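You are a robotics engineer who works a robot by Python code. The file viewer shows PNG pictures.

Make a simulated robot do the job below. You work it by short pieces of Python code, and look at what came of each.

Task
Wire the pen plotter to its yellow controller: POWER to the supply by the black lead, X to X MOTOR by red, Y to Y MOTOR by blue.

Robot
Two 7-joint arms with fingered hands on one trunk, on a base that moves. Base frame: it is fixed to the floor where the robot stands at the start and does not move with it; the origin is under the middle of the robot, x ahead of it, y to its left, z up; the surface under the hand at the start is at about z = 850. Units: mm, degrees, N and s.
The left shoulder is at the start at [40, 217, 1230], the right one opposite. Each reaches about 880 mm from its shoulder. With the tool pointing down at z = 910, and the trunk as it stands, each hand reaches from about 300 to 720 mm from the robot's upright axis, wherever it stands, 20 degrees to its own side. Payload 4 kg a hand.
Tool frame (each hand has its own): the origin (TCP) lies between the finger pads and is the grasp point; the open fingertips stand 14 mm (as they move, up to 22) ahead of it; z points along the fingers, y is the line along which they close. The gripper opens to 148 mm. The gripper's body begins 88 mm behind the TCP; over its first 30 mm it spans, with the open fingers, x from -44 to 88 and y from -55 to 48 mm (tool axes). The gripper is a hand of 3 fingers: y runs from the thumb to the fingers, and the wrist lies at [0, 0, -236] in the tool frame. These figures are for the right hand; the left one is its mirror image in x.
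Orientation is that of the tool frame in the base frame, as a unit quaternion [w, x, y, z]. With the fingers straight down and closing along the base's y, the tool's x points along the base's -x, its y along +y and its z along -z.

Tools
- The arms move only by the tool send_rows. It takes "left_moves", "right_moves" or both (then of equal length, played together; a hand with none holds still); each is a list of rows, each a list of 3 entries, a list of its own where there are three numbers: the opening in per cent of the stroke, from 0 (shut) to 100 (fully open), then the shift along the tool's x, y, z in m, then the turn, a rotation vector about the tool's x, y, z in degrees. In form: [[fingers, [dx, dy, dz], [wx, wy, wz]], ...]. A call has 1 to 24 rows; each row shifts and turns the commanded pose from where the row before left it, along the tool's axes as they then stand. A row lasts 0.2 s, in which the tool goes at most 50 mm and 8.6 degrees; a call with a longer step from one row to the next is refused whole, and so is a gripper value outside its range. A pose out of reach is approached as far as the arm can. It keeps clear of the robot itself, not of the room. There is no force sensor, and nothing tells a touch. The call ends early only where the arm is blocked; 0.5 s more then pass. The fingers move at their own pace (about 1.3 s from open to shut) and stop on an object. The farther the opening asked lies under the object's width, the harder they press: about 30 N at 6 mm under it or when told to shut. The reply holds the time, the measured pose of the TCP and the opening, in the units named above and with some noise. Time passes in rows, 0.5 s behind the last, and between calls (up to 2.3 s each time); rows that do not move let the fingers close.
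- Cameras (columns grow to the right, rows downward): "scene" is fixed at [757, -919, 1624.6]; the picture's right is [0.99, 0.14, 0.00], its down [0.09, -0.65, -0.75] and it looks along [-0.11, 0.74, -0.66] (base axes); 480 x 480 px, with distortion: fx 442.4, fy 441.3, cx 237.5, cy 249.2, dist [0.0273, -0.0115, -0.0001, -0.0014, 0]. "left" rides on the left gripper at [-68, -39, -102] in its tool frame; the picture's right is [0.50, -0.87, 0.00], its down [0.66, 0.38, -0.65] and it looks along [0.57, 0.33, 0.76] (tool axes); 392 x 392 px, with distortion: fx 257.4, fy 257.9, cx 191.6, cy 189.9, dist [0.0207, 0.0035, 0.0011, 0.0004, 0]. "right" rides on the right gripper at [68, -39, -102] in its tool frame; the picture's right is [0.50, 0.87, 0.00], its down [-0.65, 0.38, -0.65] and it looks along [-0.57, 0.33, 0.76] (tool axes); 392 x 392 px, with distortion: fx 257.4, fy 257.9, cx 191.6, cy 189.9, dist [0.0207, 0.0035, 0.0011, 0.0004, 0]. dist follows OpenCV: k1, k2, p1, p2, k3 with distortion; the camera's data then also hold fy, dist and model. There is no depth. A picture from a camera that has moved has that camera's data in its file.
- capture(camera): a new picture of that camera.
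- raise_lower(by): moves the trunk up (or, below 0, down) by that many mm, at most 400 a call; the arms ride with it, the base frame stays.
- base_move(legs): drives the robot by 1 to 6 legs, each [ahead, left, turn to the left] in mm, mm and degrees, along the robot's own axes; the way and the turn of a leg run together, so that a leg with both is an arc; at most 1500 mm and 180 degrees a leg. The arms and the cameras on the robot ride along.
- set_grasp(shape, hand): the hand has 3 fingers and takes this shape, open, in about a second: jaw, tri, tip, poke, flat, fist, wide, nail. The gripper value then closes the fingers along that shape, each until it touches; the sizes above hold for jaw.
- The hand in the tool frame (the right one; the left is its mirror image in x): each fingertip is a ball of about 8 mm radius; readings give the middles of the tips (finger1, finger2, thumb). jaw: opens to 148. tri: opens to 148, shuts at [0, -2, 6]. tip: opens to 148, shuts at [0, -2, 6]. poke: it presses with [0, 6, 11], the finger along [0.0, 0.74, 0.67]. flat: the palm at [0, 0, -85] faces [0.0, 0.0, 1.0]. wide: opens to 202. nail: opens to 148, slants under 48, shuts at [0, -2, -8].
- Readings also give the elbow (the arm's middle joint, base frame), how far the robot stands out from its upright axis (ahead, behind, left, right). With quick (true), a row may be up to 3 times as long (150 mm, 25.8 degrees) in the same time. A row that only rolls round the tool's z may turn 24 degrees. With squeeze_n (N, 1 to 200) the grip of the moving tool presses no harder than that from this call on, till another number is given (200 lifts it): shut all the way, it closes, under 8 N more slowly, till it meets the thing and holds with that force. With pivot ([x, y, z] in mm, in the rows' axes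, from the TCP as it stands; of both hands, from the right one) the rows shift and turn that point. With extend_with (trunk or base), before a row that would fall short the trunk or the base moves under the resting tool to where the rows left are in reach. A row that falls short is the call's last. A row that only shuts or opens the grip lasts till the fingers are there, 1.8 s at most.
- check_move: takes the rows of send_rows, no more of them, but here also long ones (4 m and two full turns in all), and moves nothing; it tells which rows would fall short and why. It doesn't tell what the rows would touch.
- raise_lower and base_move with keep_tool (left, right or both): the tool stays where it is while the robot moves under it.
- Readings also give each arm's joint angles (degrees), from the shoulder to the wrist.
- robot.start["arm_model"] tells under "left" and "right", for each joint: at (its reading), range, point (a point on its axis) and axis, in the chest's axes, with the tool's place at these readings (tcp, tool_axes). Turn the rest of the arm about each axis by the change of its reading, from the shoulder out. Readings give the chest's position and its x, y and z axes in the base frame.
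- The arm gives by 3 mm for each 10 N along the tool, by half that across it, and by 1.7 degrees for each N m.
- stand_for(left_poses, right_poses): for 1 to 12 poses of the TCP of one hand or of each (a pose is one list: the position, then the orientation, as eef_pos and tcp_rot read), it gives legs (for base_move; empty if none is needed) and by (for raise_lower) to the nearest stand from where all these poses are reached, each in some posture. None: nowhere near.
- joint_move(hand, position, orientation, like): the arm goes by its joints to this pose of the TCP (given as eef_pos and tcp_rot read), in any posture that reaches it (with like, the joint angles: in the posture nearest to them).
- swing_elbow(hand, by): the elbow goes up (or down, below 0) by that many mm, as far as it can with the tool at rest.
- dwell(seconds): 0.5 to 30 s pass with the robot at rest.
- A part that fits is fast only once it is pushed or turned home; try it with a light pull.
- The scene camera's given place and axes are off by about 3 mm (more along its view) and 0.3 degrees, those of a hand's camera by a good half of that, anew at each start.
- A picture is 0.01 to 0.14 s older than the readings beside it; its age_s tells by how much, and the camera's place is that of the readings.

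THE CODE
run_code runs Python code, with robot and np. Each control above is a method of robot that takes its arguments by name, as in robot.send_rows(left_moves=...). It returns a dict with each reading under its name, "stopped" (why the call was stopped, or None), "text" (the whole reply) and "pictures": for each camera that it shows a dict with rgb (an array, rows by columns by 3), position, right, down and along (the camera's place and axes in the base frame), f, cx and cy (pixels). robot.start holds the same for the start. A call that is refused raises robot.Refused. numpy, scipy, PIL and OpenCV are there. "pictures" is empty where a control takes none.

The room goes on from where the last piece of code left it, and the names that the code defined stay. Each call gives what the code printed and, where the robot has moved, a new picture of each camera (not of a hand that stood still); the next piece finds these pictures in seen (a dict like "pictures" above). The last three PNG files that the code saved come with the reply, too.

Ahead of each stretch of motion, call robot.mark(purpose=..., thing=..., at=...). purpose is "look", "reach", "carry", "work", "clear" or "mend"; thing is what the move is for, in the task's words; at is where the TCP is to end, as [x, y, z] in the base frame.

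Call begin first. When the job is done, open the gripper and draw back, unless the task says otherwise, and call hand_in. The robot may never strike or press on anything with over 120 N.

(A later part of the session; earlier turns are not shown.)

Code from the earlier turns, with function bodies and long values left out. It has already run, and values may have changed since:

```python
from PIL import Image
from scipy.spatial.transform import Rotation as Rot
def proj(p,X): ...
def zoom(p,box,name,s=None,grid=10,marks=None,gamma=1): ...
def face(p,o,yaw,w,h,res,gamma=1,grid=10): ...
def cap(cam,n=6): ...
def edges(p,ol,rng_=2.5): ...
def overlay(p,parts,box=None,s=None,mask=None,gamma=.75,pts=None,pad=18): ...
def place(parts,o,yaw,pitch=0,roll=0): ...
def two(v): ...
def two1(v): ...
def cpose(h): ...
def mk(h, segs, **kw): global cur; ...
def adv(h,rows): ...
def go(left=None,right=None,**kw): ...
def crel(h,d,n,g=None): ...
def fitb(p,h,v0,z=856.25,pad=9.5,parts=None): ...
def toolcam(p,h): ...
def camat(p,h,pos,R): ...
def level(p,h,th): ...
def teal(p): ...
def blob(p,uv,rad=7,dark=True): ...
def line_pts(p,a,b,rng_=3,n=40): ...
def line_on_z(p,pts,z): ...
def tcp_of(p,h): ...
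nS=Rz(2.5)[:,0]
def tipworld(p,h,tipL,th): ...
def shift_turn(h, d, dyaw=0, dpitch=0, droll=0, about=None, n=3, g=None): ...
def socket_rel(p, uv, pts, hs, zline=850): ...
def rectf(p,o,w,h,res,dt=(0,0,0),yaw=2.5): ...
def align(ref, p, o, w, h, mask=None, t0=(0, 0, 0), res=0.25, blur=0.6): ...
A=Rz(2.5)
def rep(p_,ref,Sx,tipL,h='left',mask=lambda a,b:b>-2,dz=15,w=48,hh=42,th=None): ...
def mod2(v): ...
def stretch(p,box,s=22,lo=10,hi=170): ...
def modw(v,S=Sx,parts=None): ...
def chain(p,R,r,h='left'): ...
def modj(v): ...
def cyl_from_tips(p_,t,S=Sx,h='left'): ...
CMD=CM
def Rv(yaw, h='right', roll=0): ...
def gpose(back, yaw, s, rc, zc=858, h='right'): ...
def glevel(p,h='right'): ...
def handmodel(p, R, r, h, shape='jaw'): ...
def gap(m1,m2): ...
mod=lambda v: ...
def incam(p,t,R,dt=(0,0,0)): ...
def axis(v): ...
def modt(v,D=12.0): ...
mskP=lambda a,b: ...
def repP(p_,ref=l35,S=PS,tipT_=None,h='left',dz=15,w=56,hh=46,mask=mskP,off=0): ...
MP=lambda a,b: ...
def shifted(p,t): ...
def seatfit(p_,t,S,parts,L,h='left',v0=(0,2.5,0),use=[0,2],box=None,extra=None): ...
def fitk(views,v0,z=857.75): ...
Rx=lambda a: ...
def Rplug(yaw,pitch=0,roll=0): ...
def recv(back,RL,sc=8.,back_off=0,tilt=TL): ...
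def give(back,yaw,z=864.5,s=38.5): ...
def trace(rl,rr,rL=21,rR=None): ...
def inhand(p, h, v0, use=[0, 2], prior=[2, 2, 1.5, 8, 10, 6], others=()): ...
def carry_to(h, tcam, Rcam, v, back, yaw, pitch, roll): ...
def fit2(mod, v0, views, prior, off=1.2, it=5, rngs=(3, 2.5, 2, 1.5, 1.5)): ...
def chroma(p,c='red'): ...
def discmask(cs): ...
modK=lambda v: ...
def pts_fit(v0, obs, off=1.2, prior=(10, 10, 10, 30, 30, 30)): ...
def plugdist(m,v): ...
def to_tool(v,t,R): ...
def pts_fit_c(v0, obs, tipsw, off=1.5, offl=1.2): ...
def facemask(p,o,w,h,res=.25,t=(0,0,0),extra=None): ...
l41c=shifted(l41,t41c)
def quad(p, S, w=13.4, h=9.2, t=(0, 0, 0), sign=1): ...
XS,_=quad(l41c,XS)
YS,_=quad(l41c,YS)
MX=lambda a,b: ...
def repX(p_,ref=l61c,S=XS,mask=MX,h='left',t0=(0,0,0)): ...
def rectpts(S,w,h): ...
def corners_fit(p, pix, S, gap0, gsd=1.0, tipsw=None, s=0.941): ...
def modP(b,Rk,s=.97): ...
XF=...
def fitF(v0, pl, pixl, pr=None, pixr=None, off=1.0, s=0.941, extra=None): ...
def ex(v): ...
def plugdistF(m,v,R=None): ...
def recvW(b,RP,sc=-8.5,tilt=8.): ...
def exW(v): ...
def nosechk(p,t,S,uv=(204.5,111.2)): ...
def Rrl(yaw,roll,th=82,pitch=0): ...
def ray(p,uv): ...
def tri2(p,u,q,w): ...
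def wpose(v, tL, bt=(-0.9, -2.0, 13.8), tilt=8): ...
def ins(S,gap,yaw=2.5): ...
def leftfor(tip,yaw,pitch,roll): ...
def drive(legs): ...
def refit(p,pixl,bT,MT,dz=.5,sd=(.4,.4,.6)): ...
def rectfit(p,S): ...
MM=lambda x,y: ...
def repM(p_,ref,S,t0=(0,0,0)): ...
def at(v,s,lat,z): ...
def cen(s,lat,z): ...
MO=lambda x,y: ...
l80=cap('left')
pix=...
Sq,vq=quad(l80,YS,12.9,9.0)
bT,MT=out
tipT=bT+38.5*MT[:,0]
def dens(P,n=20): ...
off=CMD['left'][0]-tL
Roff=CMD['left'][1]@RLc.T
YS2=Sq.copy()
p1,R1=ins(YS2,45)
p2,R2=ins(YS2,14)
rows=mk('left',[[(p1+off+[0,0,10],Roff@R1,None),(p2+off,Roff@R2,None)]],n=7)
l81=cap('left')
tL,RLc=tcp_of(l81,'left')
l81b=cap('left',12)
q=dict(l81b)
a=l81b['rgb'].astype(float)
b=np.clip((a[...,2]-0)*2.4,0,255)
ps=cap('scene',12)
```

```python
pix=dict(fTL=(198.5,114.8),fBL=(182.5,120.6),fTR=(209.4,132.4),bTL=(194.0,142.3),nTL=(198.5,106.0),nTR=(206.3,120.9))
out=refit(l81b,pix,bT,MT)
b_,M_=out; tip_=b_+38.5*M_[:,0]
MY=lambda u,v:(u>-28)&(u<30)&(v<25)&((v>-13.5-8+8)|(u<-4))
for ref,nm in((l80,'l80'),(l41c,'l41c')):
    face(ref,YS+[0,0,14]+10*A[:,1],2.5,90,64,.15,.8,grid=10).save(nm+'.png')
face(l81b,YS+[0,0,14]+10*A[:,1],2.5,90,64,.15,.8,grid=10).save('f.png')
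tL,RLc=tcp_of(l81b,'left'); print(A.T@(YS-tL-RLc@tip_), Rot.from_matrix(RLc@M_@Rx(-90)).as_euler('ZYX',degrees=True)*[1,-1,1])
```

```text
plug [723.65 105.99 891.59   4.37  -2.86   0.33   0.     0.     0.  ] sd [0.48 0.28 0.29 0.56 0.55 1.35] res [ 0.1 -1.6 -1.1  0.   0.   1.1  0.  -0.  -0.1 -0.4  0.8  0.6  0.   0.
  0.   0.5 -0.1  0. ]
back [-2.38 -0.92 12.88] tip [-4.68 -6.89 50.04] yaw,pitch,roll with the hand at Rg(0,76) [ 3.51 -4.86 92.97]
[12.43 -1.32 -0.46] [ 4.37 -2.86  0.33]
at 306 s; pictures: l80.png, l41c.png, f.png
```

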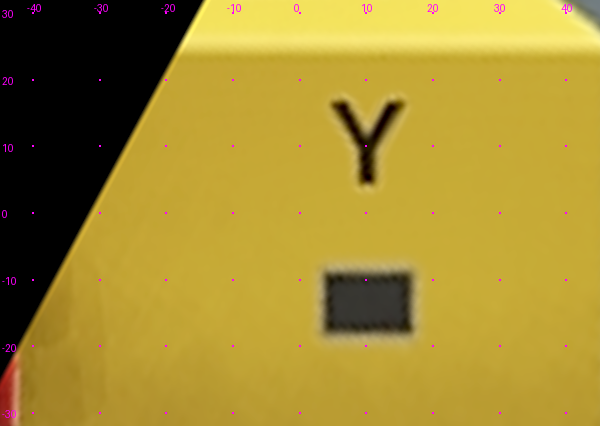

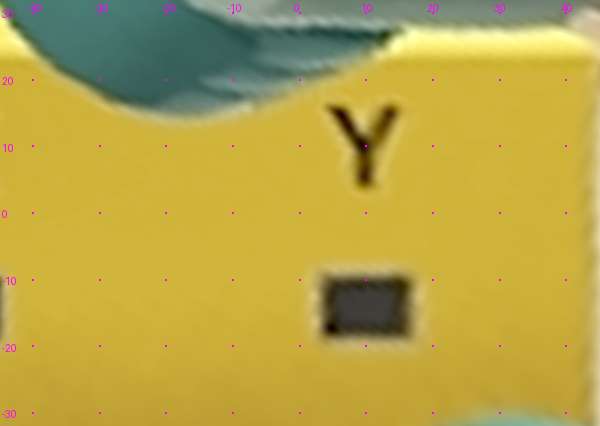

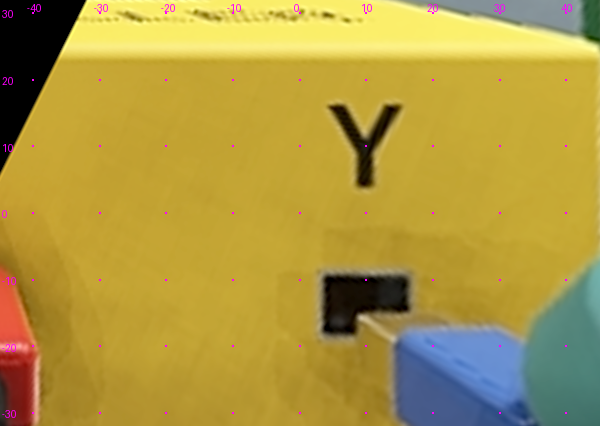

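```python
bT,MT=out; tipT=bT+38.5*MT[:,0]
YS3=YS+A@[0,.1,.3]
MY=lambda u,v:(v<29)&(u>-28)&(u<34)&((v>-11)|(u<5.5))
def repY(p_,t0=(0,0,0)):
    t,c=align(l81b,p_,YS+[0,0,14]+10*A[:,1],70,60,MY,t0=t0); tp,R_=tcp_of(p_,'left'); o=A.T@(YS3-t-tp-R_@tipT)
    print('shift',t,round(c,3),'socket from the tip as held (in,left,up)',o); return t,o
rows=shift_turn('left',[9.2,-1.1,0.0],dyaw=-1.8,dpitch=2.6,about=RLc@tipT,n=4)
pe,Re=adv('left',rows); c,rad,nm=handmodel(pe,Re,12,'left'); print((c[:,2]-rad).min())
robot.mark(purpose='carry',thing='blue lead plug to Y',at=[float(x) for x in pe])
r=go(left=rows)
l82=cap('left',10); t,o=repY(l82)
face(shifted(l82,t),YS3,2.5,36,30,.04,.8,grid=2).save('f.png')
zoom(l82,(175,95,220,148),'z.png',s=19,grid=5,gamma=.9,marks=list(pix.values()))
```

```text
858.5677465859306
left meas [717.2 102.2 888.8] -cmd [-2.95 -2.49  1.81] rot [ 0.07 -0.12  0.35] w 0.0 tips [[-9.0, 4.5, 7.0], [8.6, 4.8, 7.0], [-0.6, -8.2, 5.8]] q [ 35.  36. -52.  79. -28. -35. -77.] t 307.6
shift [-1.28  2.64  0.71] 0.933 socket from the tip as held (in,left,up) [ 5.81 -0.69  1.37]
at 308 s; pictures: scene, left, f.png, z.png
```

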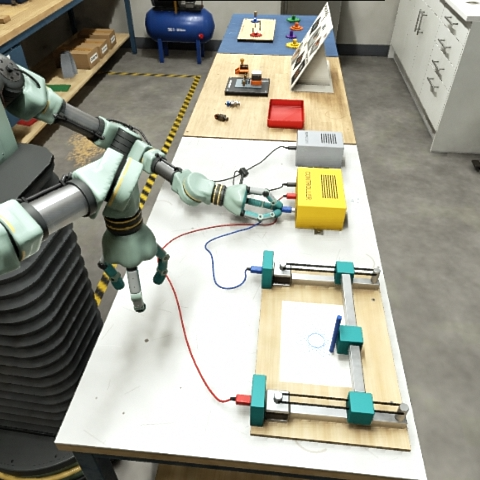

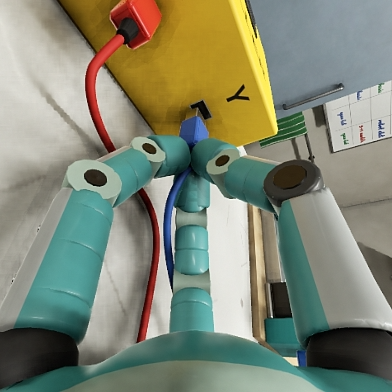

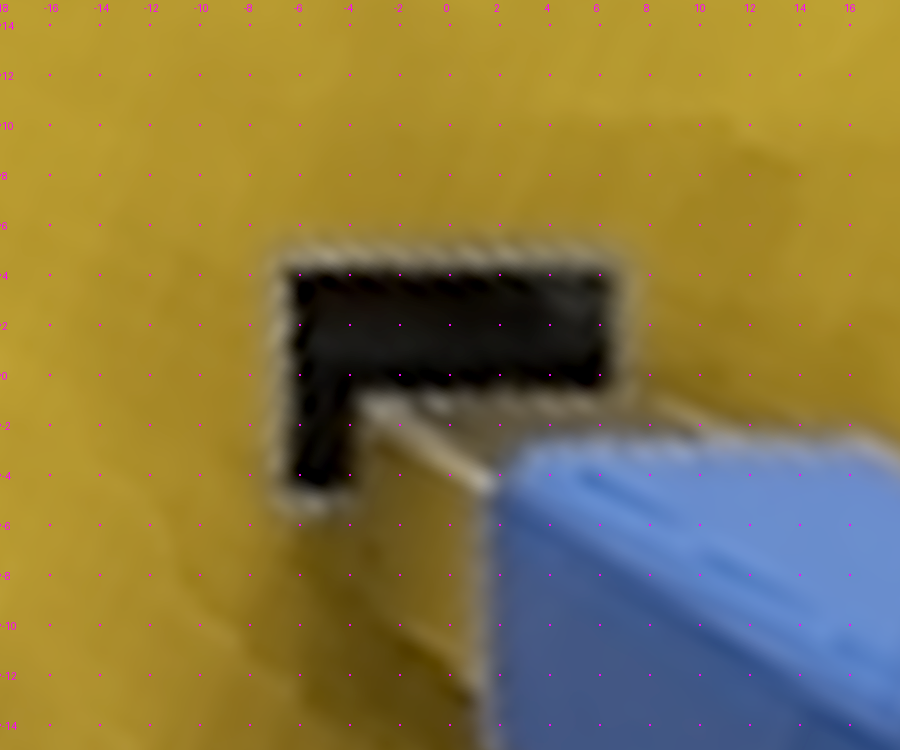

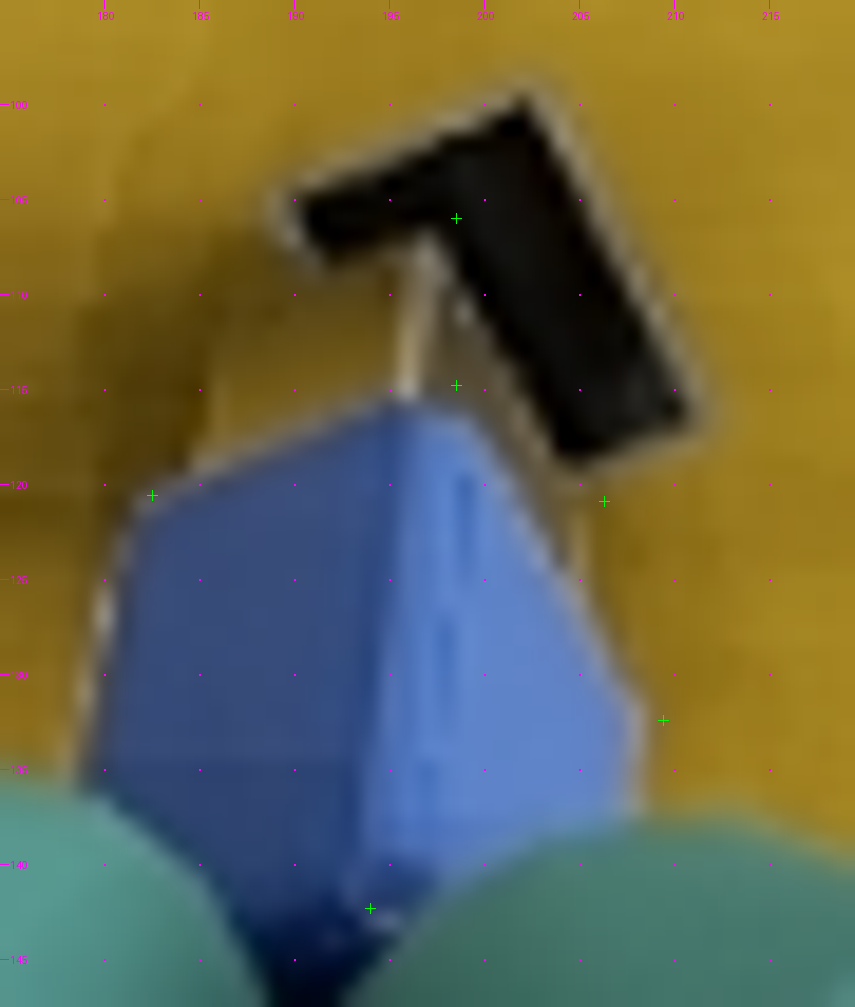

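```python
psB=cap('scene',16)
a=zoom(ps,(270,188,302,218),'s.png',s=15,grid=5); b=zoom(psB,(270,188,302,218),'s.png',s=15,grid=5)
im=Image.new('RGB',(a.width*2,a.height)); im.paste(a,(0,0)); im.paste(b,(a.width,0)); im.save('s.png')
np.set_printoptions(linewidth=200)
for p_ in (ps,psB):
    g=p_['rgb'].astype(float)
    print('blue r',g[206:209,274:299,0].mean(0).round())
    print('blue b',g[206:209,274:299,2].mean(0).round())
g=psB['rgb'].astype(float)
print('red g ',g[194:197,274:299,1].mean(0).round())
print(proj(psB,[XS,XS-26.5*nS,YS3,YS3-26.5*nS,YS3-38.5*nS]))
for i in range(3):
    l=cap('left',8); t_,o_=repY(l,t); print(tcp_of(l,'left')[0]-CMD['left'][0])
```

```text
blue r [ 55.  52.  48.  30.  14.  46.  83.  83.  88.  90.  93.  94.  98. 105. 115. 208. 207. 200. 161. 165. 181. 170. 172. 200. 219.]
blue b [102. 100.  95.  77.  68. 119. 174. 184. 191. 194. 197. 198. 199. 192. 169. 224. 200. 184. 138. 136. 135.  92.  55.  52.  52.]
blue r [ 24.  17.  19.  31.  40.  47.  47.  43.  70. 127. 133. 133. 134. 144. 142. 135. 131. 152. 204. 204. 202. 175. 165. 203. 220.]
blue b [ 52.  52.  58.  74.  87.  96.  99. 102. 139. 202. 210. 210. 211. 219. 216. 205. 184. 175. 202. 187. 164. 103.  53.  56.  53.]
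red g  [247. 251. 251. 252. 253. 252. 253. 247. 225. 155. 132. 119.  90. 100. 107. 107. 109. 111. 111. 111. 114. 103. 115. 172. 255.]
[[295.94 195.08]
 [286.84 194.57]
 [295.92 207.27]
 [286.48 206.72]
 [282.22 206.47]]
shift [-1.33  2.66  0.72] 0.935 socket from the tip as held (in,left,up) [ 5.86 -0.71  1.36]
[-1.6  -2.6   1.73]
shift [-1.28  2.64  0.71] 0.933 socket from the tip as held (in,left,up) [ 5.81 -0.69  1.37]
[-1.6  -2.6   1.73]
shift [-1.29  2.64  0.71] 0.933 socket from the tip as held (in,left,up) [ 5.81 -0.69  1.37]
[-1.6  -2.6   1.73]
at 308 s; pictures: s.png
```

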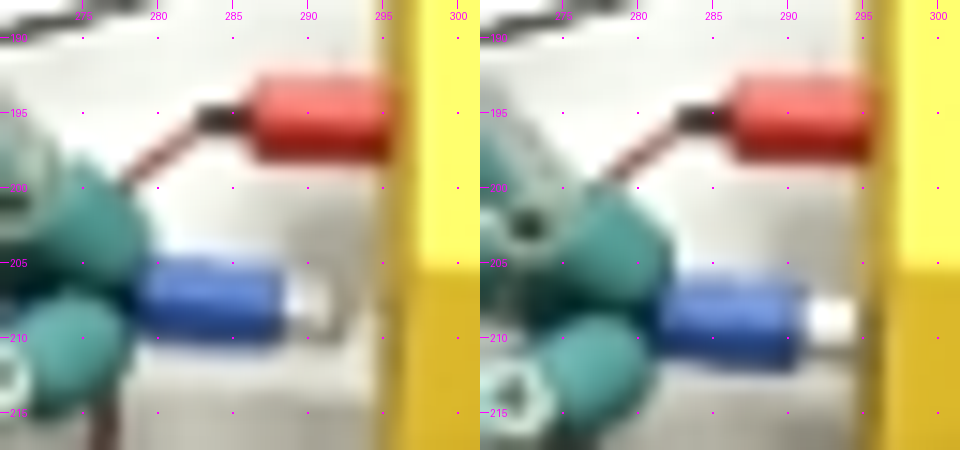

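```python
pix=dict(fTL=(197.4,115.2),fBL=(181.7,121.2),fTR=(208.3,132.4),bTL=(193.3,142.3),nTL=(197.4,106.5),nTR=(205.3,121.0))
l82c=shifted(l82,t)
out=refit(l82c,pix,bT,MT); bT,MT=out; tipT=bT+38.5*MT[:,0]
tL,RLc=tcp_of(l82c,'left'); tip=tL+RLc@tipT; c=np.array(l82c['position'])
k=((tip-c)@nS+0.3)/((YS3-c)@nS); YS4=c+k*(YS3+A@[0,0,-.1]-c); print(k,YS4,A.T@(YS4-tip),Rot.from_matrix(RLc@MT@Rx(-90)).as_euler('ZYX',degrees=True)*[1,-1,1])
face(l82c,YS4,2.5,36,30,.04,.8,grid=2).save('f.png')
face(l82c,YS4+[0,0,14]+10*A[:,1],2.5,70,60,.1,.8,grid=10).save('f2.png')
```

```text
plug [730.55 106.67 887.94   2.73  -1.07  -0.8    0.     0.     0.  ] sd [0.48 0.28 0.28 0.56 0.55 1.36] res [ 0.1 -1.8 -1.3  0.1  0.5  1.1  0.4 -0.2 -0.4 -0.5  0.8  0.8  0.   0.   0.   0.6  0.4 -0.1]
back [-2.19 -0.72 13.31] tip [-4.55 -6.05 50.56] yaw,pitch,roll with the hand at Rg(0,76) [ 3.6  -5.84 92.08]
0.9651712415338694 [769.21 110.62 891.21] [0.3  2.11 3.99] [ 2.73 -1.07 -0.8 ]
at 308 s; pictures: f.png, f2.png
```

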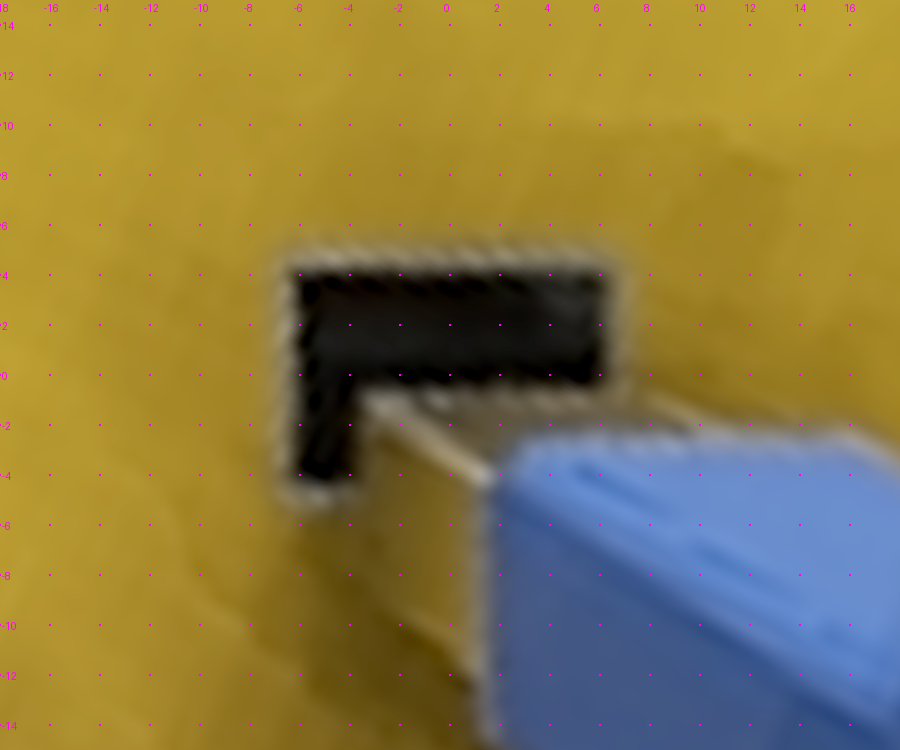

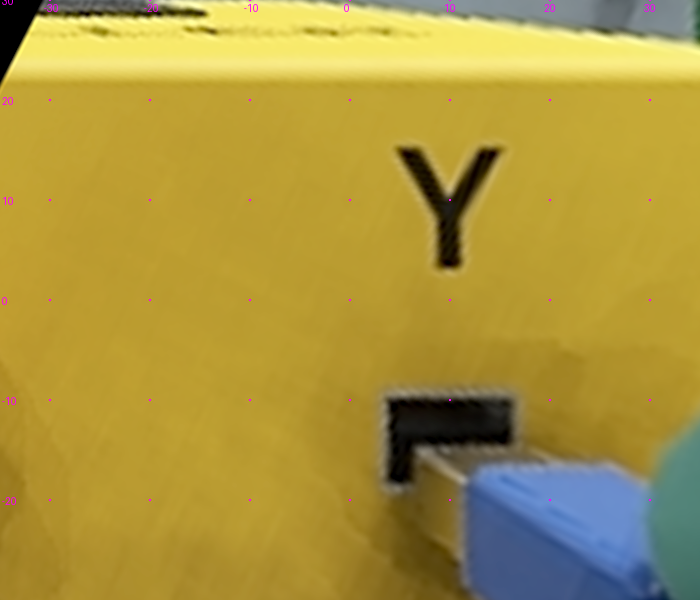

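```python
MY=lambda u,v:(v<27)&(u>-27)&(u<28)&((v>-10)|(u<2.5))
def repY(p_,t0=(0,0,0)):
    t,c=align(l82c,p_,YS4+[0,0,14]+10*A[:,1],70,60,MY,t0=t0); tp,R_=tcp_of(p_,'left'); o=A.T@(YS4-t-tp-R_@tipT)
    print('shift',t,round(c,3),'socket from the tip as held (in,left,up)',o); return t,o
r1=crel('left',-3.0*nS,1)
keep=CMD['left']; CMD['left']=adv('left',r1)
r2=shift_turn('left',[-0.7,1.8,3.7],dpitch=.7,about=RLc@tipT,n=2); CMD['left']=keep
pe,Re=adv('left',r1+r2)
robot.mark(purpose='mend',thing='blue lead plug to Y',at=[float(x) for x in pe])
r=go(left=r1+r2)
l83=cap('left',10); t,o=repY(l83,t)
face(shifted(l83,t),YS4,2.5,36,30,.04,.8,grid=2).save('f.png')
zoom(l83,(175,95,220,148),'z.png',s=19,grid=5,gamma=.9,marks=list(pix.values()))
psC=cap('scene',12); g=psC['rgb'].astype(float); print('blue r',g[206:209,274:299,0].mean(0).round()); print('blue b',g[206:209,274:299,2].mean(0).round())
zoom(psC,(270,188,302,218),'s.png',s=20,grid=5)
```

```text
left meas [717.  102.2 891.4] -cmd [ 0.65 -4.13  1.34] rot [0.01 0.23 0.01] w 0.0 tips [[-9.0, 4.5, 7.0], [8.4, 4.1, 7.6], [0.5, -8.2, 6.1]] q [ 35.  37. -52.  81. -29. -36. -77.] t 308.8
shift [-1.9   2.32  0.57] 0.979 socket from the tip as held (in,left,up) [3.46 0.78 0.8 ]
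blue r [ 15.  29.  44.  52.  50.  34.  15.  54.  88.  92.  94.  98. 101. 105. 113. 111. 120. 210. 228. 225. 195. 159. 162. 198. 219.]
blue b [ 49.  68.  87. 100.  98.  82.  71. 125. 174. 185. 188. 194. 198. 203. 207. 189. 166. 222. 221. 206. 155.  84.  48.  52.  53.]
at 309 s; pictures: scene, left, f.png, z.png, s.png
```

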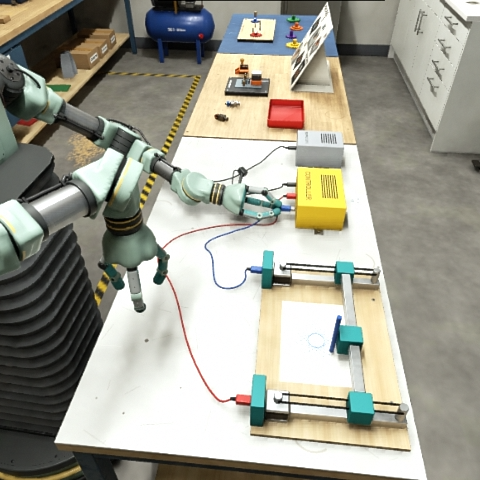

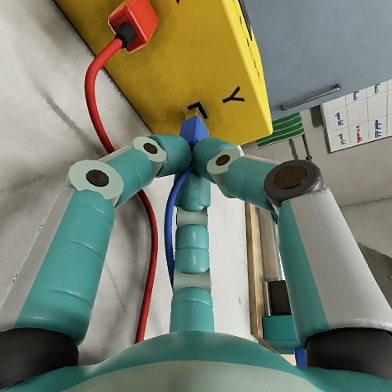

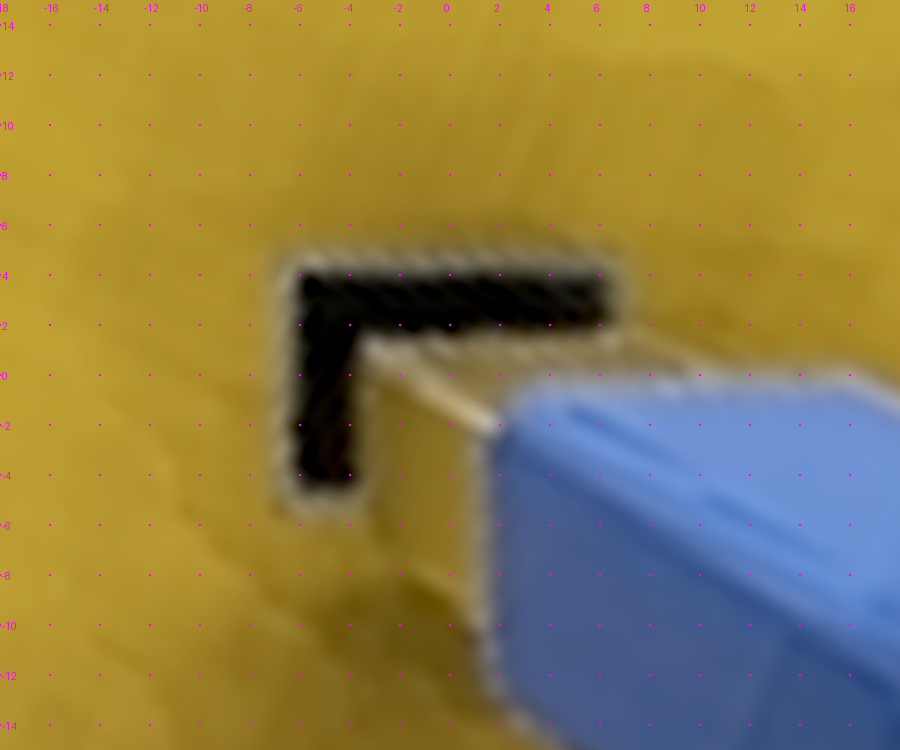

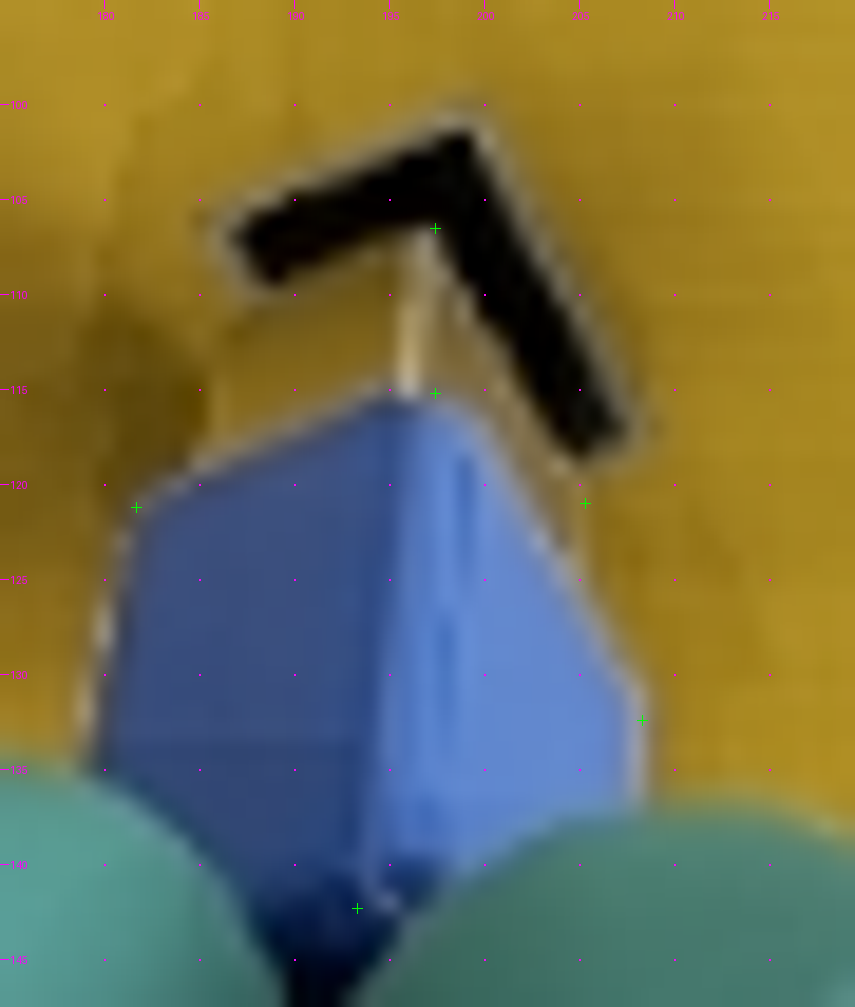

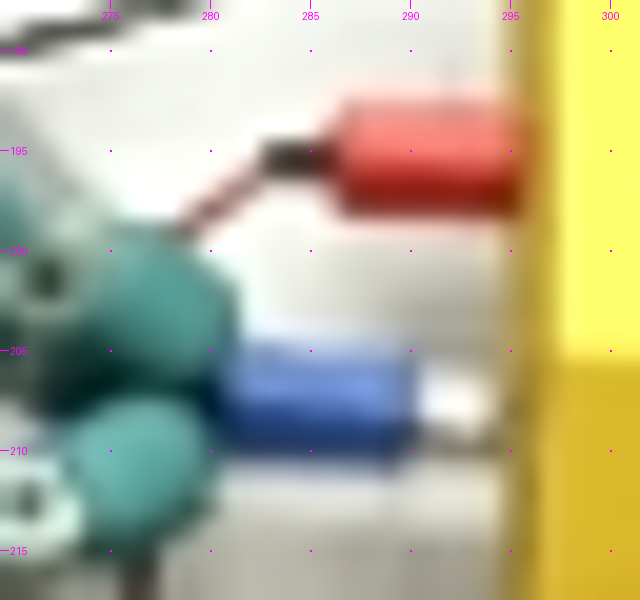

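```python
rows=crel('left',A@[1.0,0.75,0.7],1)+crel('left',5.3*nS,3)
pe,Re=adv('left',rows)
robot.mark(purpose='work',thing='blue lead plug into Y',at=[float(x) for x in pe])
r=go(left=rows)
l84=cap('left',10); t,o=repY(l84,t); print(tcp_of(l84,'left')[0]-CMD['left'][0])
face(shifted(l84,t),YS4,2.5,36,30,.04,.8,grid=2).save('f.png')
zoom(l84,(175,95,220,148),'z.png',s=19,grid=5,gamma=.9,marks=list(pix.values()))
psC=cap('scene',12); g=psC['rgb'].astype(float); print('blue r',g[206:209,274:299,0].mean(0).round()); print('blue b',g[206:209,274:299,2].mean(0).round())
zoom(psC,(270,188,302,218),'s.png',s=20,grid=5)
```

```text
left meas [719.6 105.4 893.2] -cmd [-3.01 -1.95  2.44] rot [-0.05  0.17 -0.04] w 0.0 tips [[-9.0, 4.5, 7.0], [8.4, 4.1, 7.6], [0.5, -8.2, 6.1]] q [ 35.  37. -52.  79. -29. -35. -77.] t 310.1
shift [-1.21  2.99  1.52] 0.923 socket from the tip as held (in,left,up) [ 0.06 -1.54  0.11]
[-4.07 -1.87  0.7 ]
blue r [ 29.  24.  35.  46.  60.  60.  50.  27.  10.  61.  79.  85.  92.  94.  95. 101. 103.  93. 128. 244. 243. 244. 186. 185. 217.]
blue b [ 56.  62.  75.  92. 107. 109.  97.  75.  68. 135. 166. 179. 189. 194. 195. 200. 196. 164. 162. 244. 230. 204. 102.  56.  56.]
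at 310 s; pictures: scene, left, f.png, z.png, s.png
```

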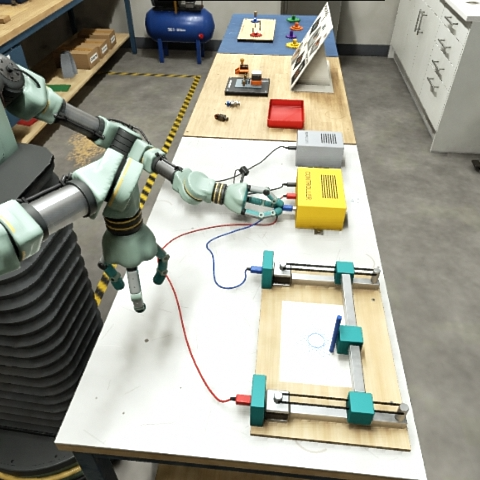

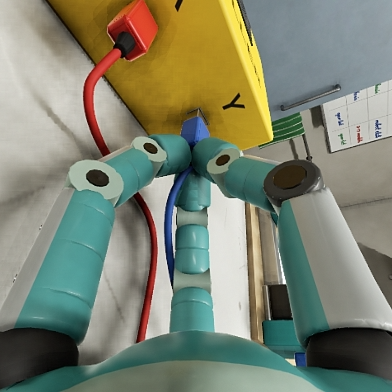

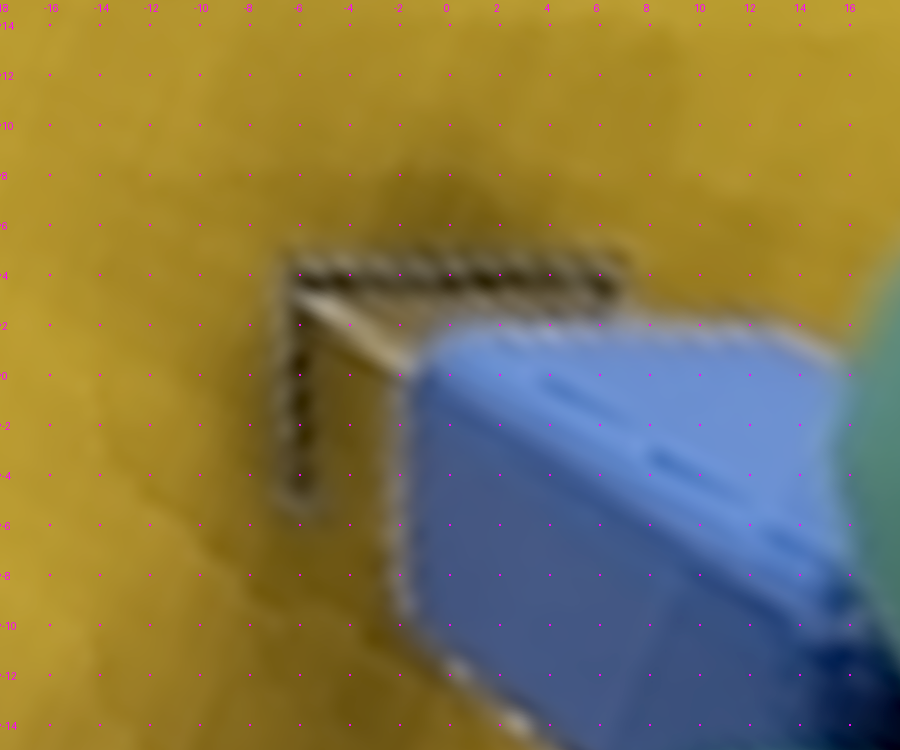

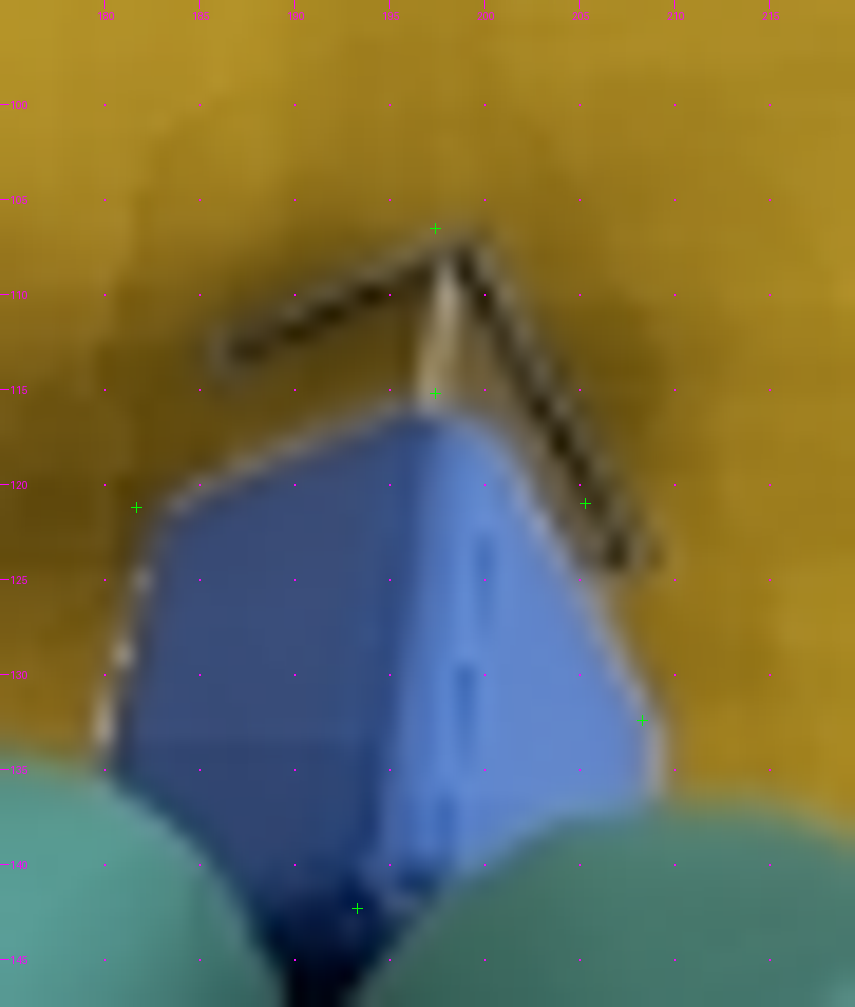

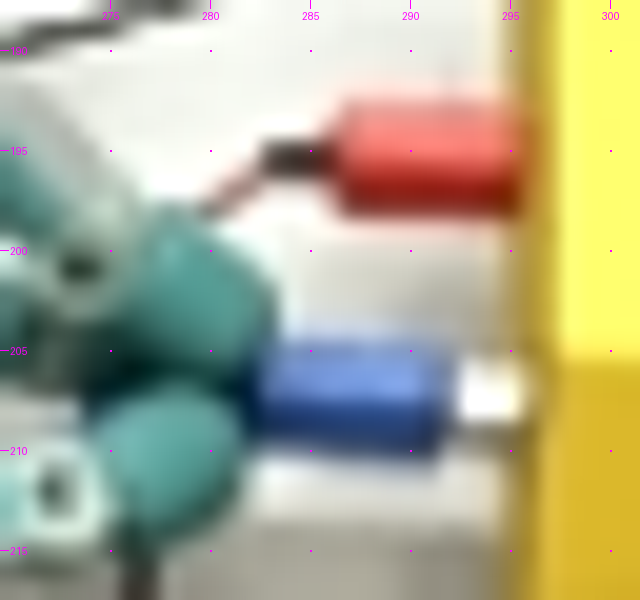

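```python
rows=crel('left',A@[10,-0.2,0.1],4)
pe,Re=adv('left',rows)
robot.mark(purpose='work',thing='blue lead plug into Y',at=[float(x) for x in pe])
r=go(left=rows)
def lookY(t):
    l=cap('left',10); t,o=repY(l,t); print('cam tcp - cmd',tcp_of(l,'left')[0]-CMD['left'][0])
    face(shifted(l,t),YS4,2.5,36,30,.04,.8,grid=2).save('f.png')
    zoom(l,(175,95,220,148),'z.png',s=19,grid=5,gamma=.9,marks=list(pix.values()))
    psC=cap('scene',12); g=psC['rgb'].astype(float); print('blue r',g[206:209,274:299,0].mean(0).round()); print('blue b',g[206:209,274:299,2].mean(0).round())
    zoom(psC,(270,188,302,218),'s.png',s=20,grid=5); return l,t
l85,t=lookY(t)
```

```text
left meas [726.4 105.7 891.9] -cmd [-6.21 -1.89  1.04] rot [0.08 0.28 0.18] w 0.0 tips [[-9.0, 4.5, 7.0], [8.4, 4.1, 7.6], [0.6, -8.7, 5.4]] q [ 36.  36. -52.  77. -29. -34. -77.] t 311.3
shift [-0.2   0.13 -0.25] 0.907 socket from the tip as held (in,left,up) [-8.88  0.53  1.19]
cam tcp - cmd [-6.06 -1.01  1.21]
blue r [ 91.  66.  25.  11.  10.  27.  46.  51.  47.  26.  14.  59. 101. 104. 105. 106. 109. 110. 113. 114. 166. 241. 190. 175. 217.]
blue b [ 99.  78.  47.  42.  45.  69.  91.  99.  94.  75.  72. 134. 188. 198. 200. 202. 203. 203. 202. 187. 203. 233. 121.  54.  60.]
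at 311 s; pictures: scene, left, f.png, z.png, s.png
```

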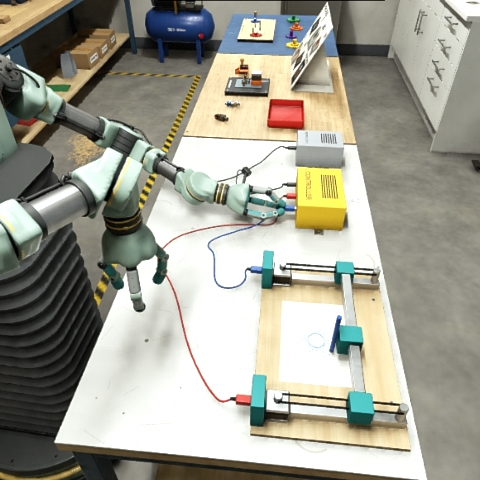

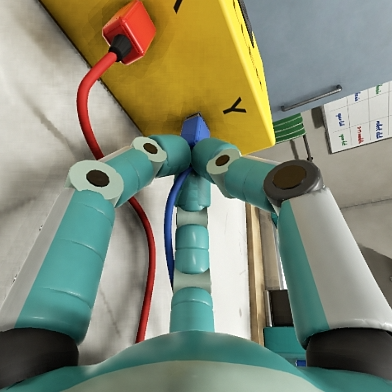

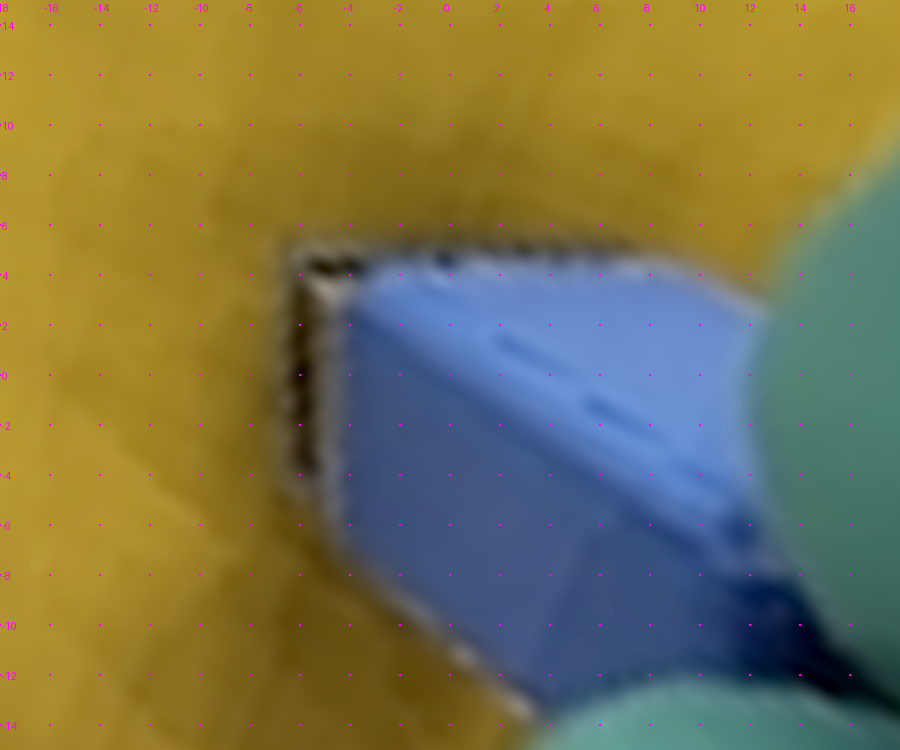

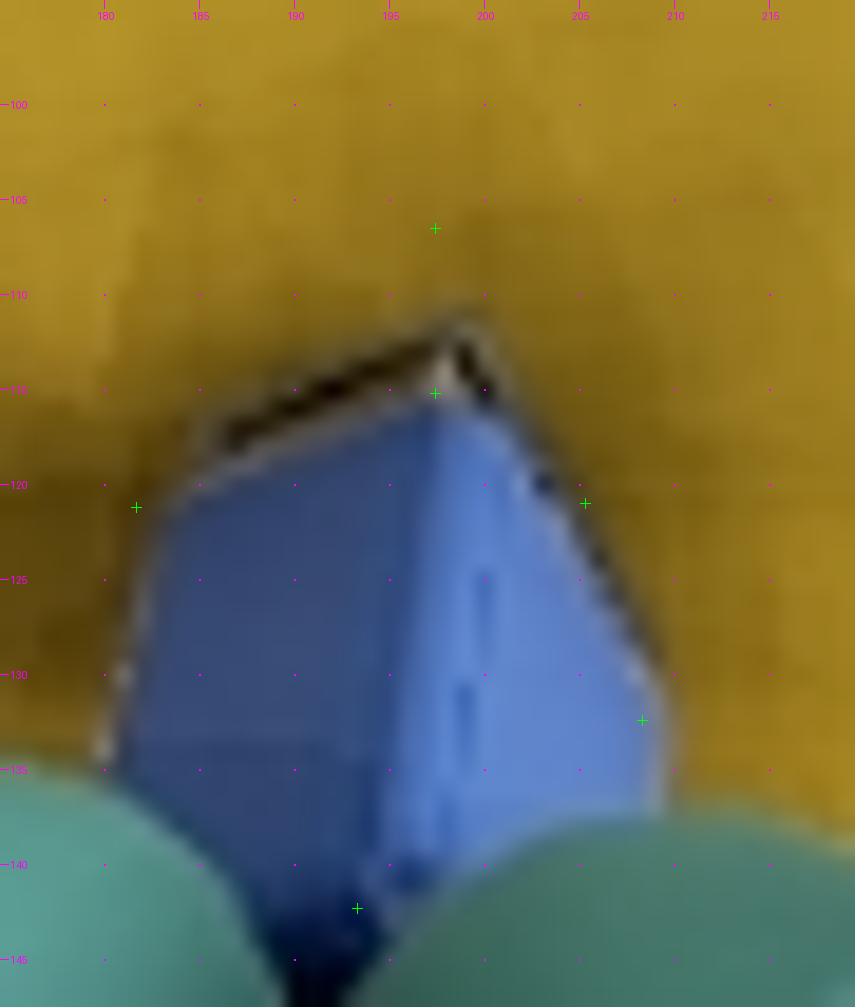

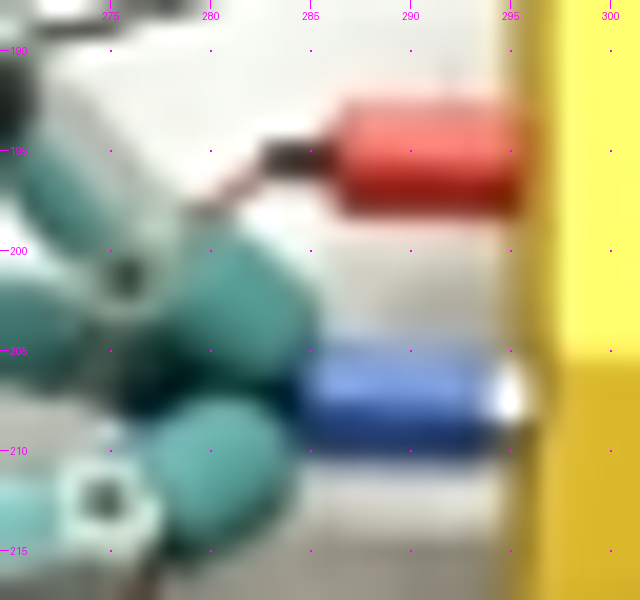

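```python
rows=crel('left',A@[9.5,0,0],4)
pe,Re=adv('left',rows)
robot.mark(purpose='work',thing='blue lead plug into Y',at=[float(x) for x in pe-9*nS])
r=go(left=rows)
l86,t=lookY(t)
```

```text
left meas [730.8 104.5 891.9] -cmd [-11.3   -3.5    1.04] rot [0.19 0.51 0.05] w 0.0 tips [[-9.0, 4.5, 7.0], [8.4, 4.1, 7.6], [0.6, -8.7, 5.4]] q [ 37.  35. -52.  75. -30. -32. -77.] t 312.3
shift [0.38 0.58 0.66] 0.914 socket from the tip as held (in,left,up) [-15.11   1.63   2.44]
cam tcp - cmd [-9.86 -2.53 -0.69]
blue r [ 77.  80.  82.  51.  19.   7.  12.  28.  41.  44.  40.  23.  28.  98. 109. 115. 122. 126. 131. 131. 132. 119. 130. 181. 218.]
blue b [ 91.  91.  91.  65.  41.  37.  45.  66.  83.  88.  85.  71.  87. 172. 191. 200. 207. 211. 215. 214. 206. 154.  91.  67.  61.]
at 312 s; pictures: scene, left, f.png, z.png, s.png
```

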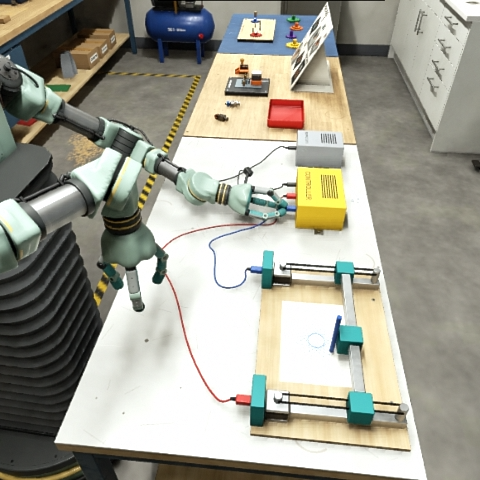

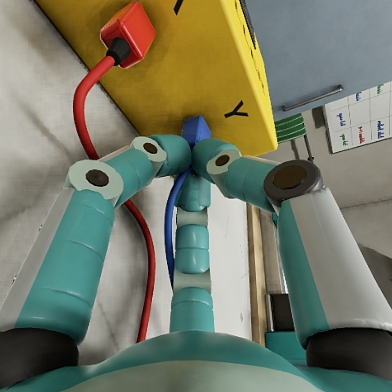

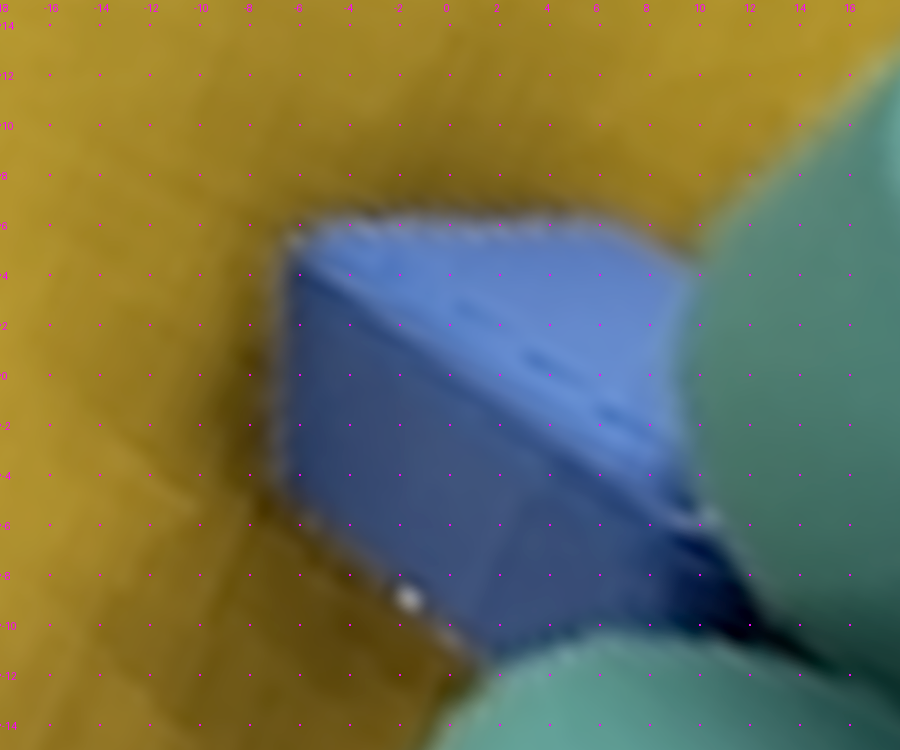

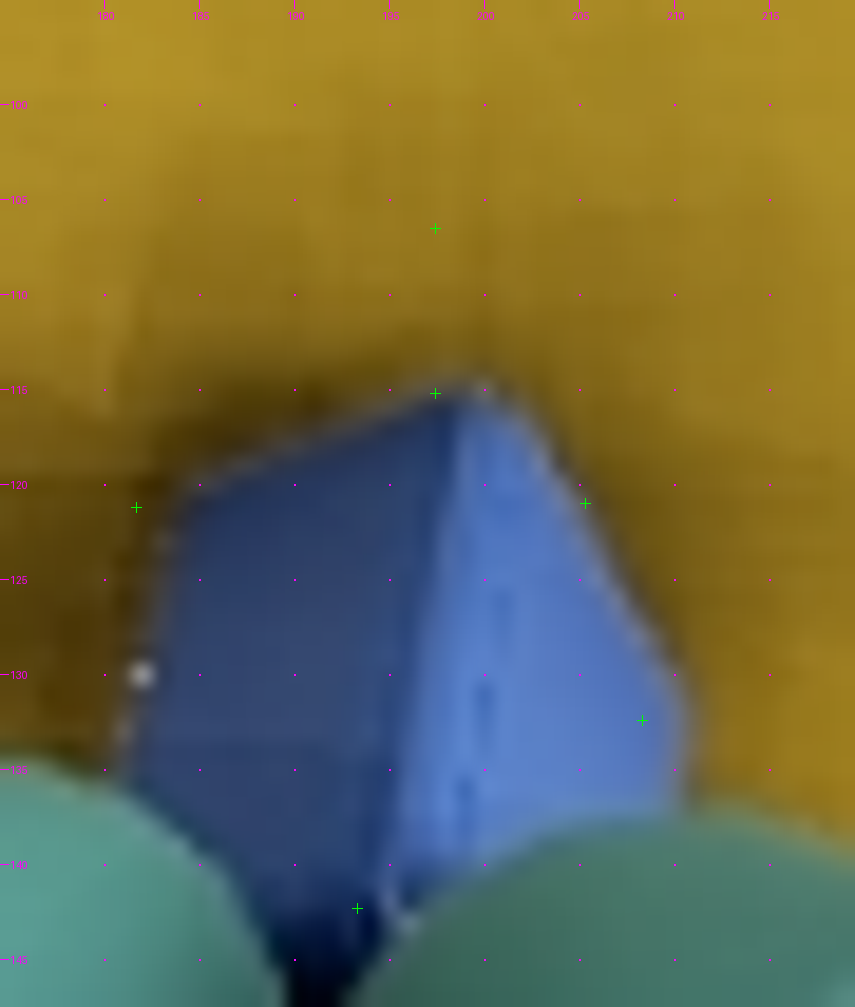

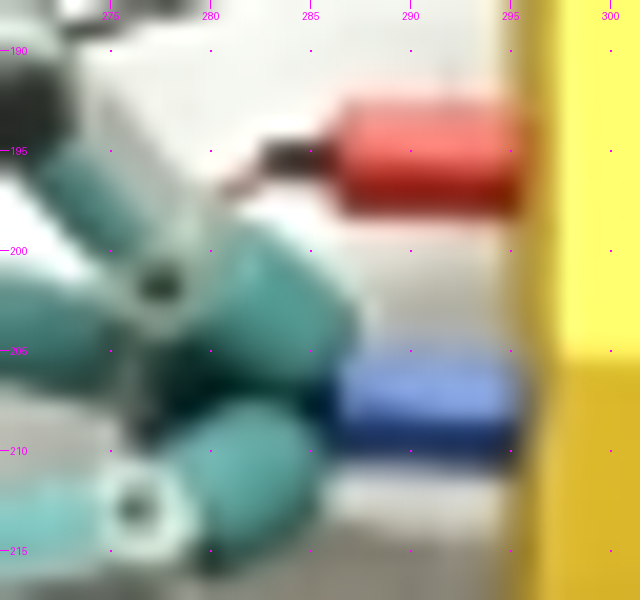

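```python
rows=crel('left',A@[-13.5,0,0],4)
pe,Re=adv('left',rows)
robot.mark(purpose='work',thing='blue lead plug in Y, light pull',at=[float(x) for x in pe+2*nS])
r=go(left=rows)
l87,t=lookY(t)
```

```text
left meas [730.8 106.  892.5] -cmd [ 2.18 -1.42  1.64] rot [0.02 0.12 0.13] w 0.0 tips [[-9.0, 4.5, 7.0], [8.4, 4.1, 7.6], [0.6, -8.7, 5.4]] q [ 36.  36. -52.  77. -30. -33. -76.] t 313.4
shift [-0.   -0.23 -0.04] 0.914 socket from the tip as held (in,left,up) [-14.47   1.47   1.56]
cam tcp - cmd [ 3.36 -1.16  0.59]
blue r [ 83.  81.  70.  40.  18.   9.  14.  32.  47.  47.  39.  18.  27.  96. 101. 103. 105. 112. 118. 121. 127. 116. 126. 178. 218.]
blue b [ 96.  90.  79.  56.  43.  39.  46.  71.  90.  93.  83.  65.  87. 171. 187. 193. 196. 201. 206. 208. 203. 153.  88.  65.  61.]
at 313 s; pictures: scene, right, f.png, z.png, s.png
```

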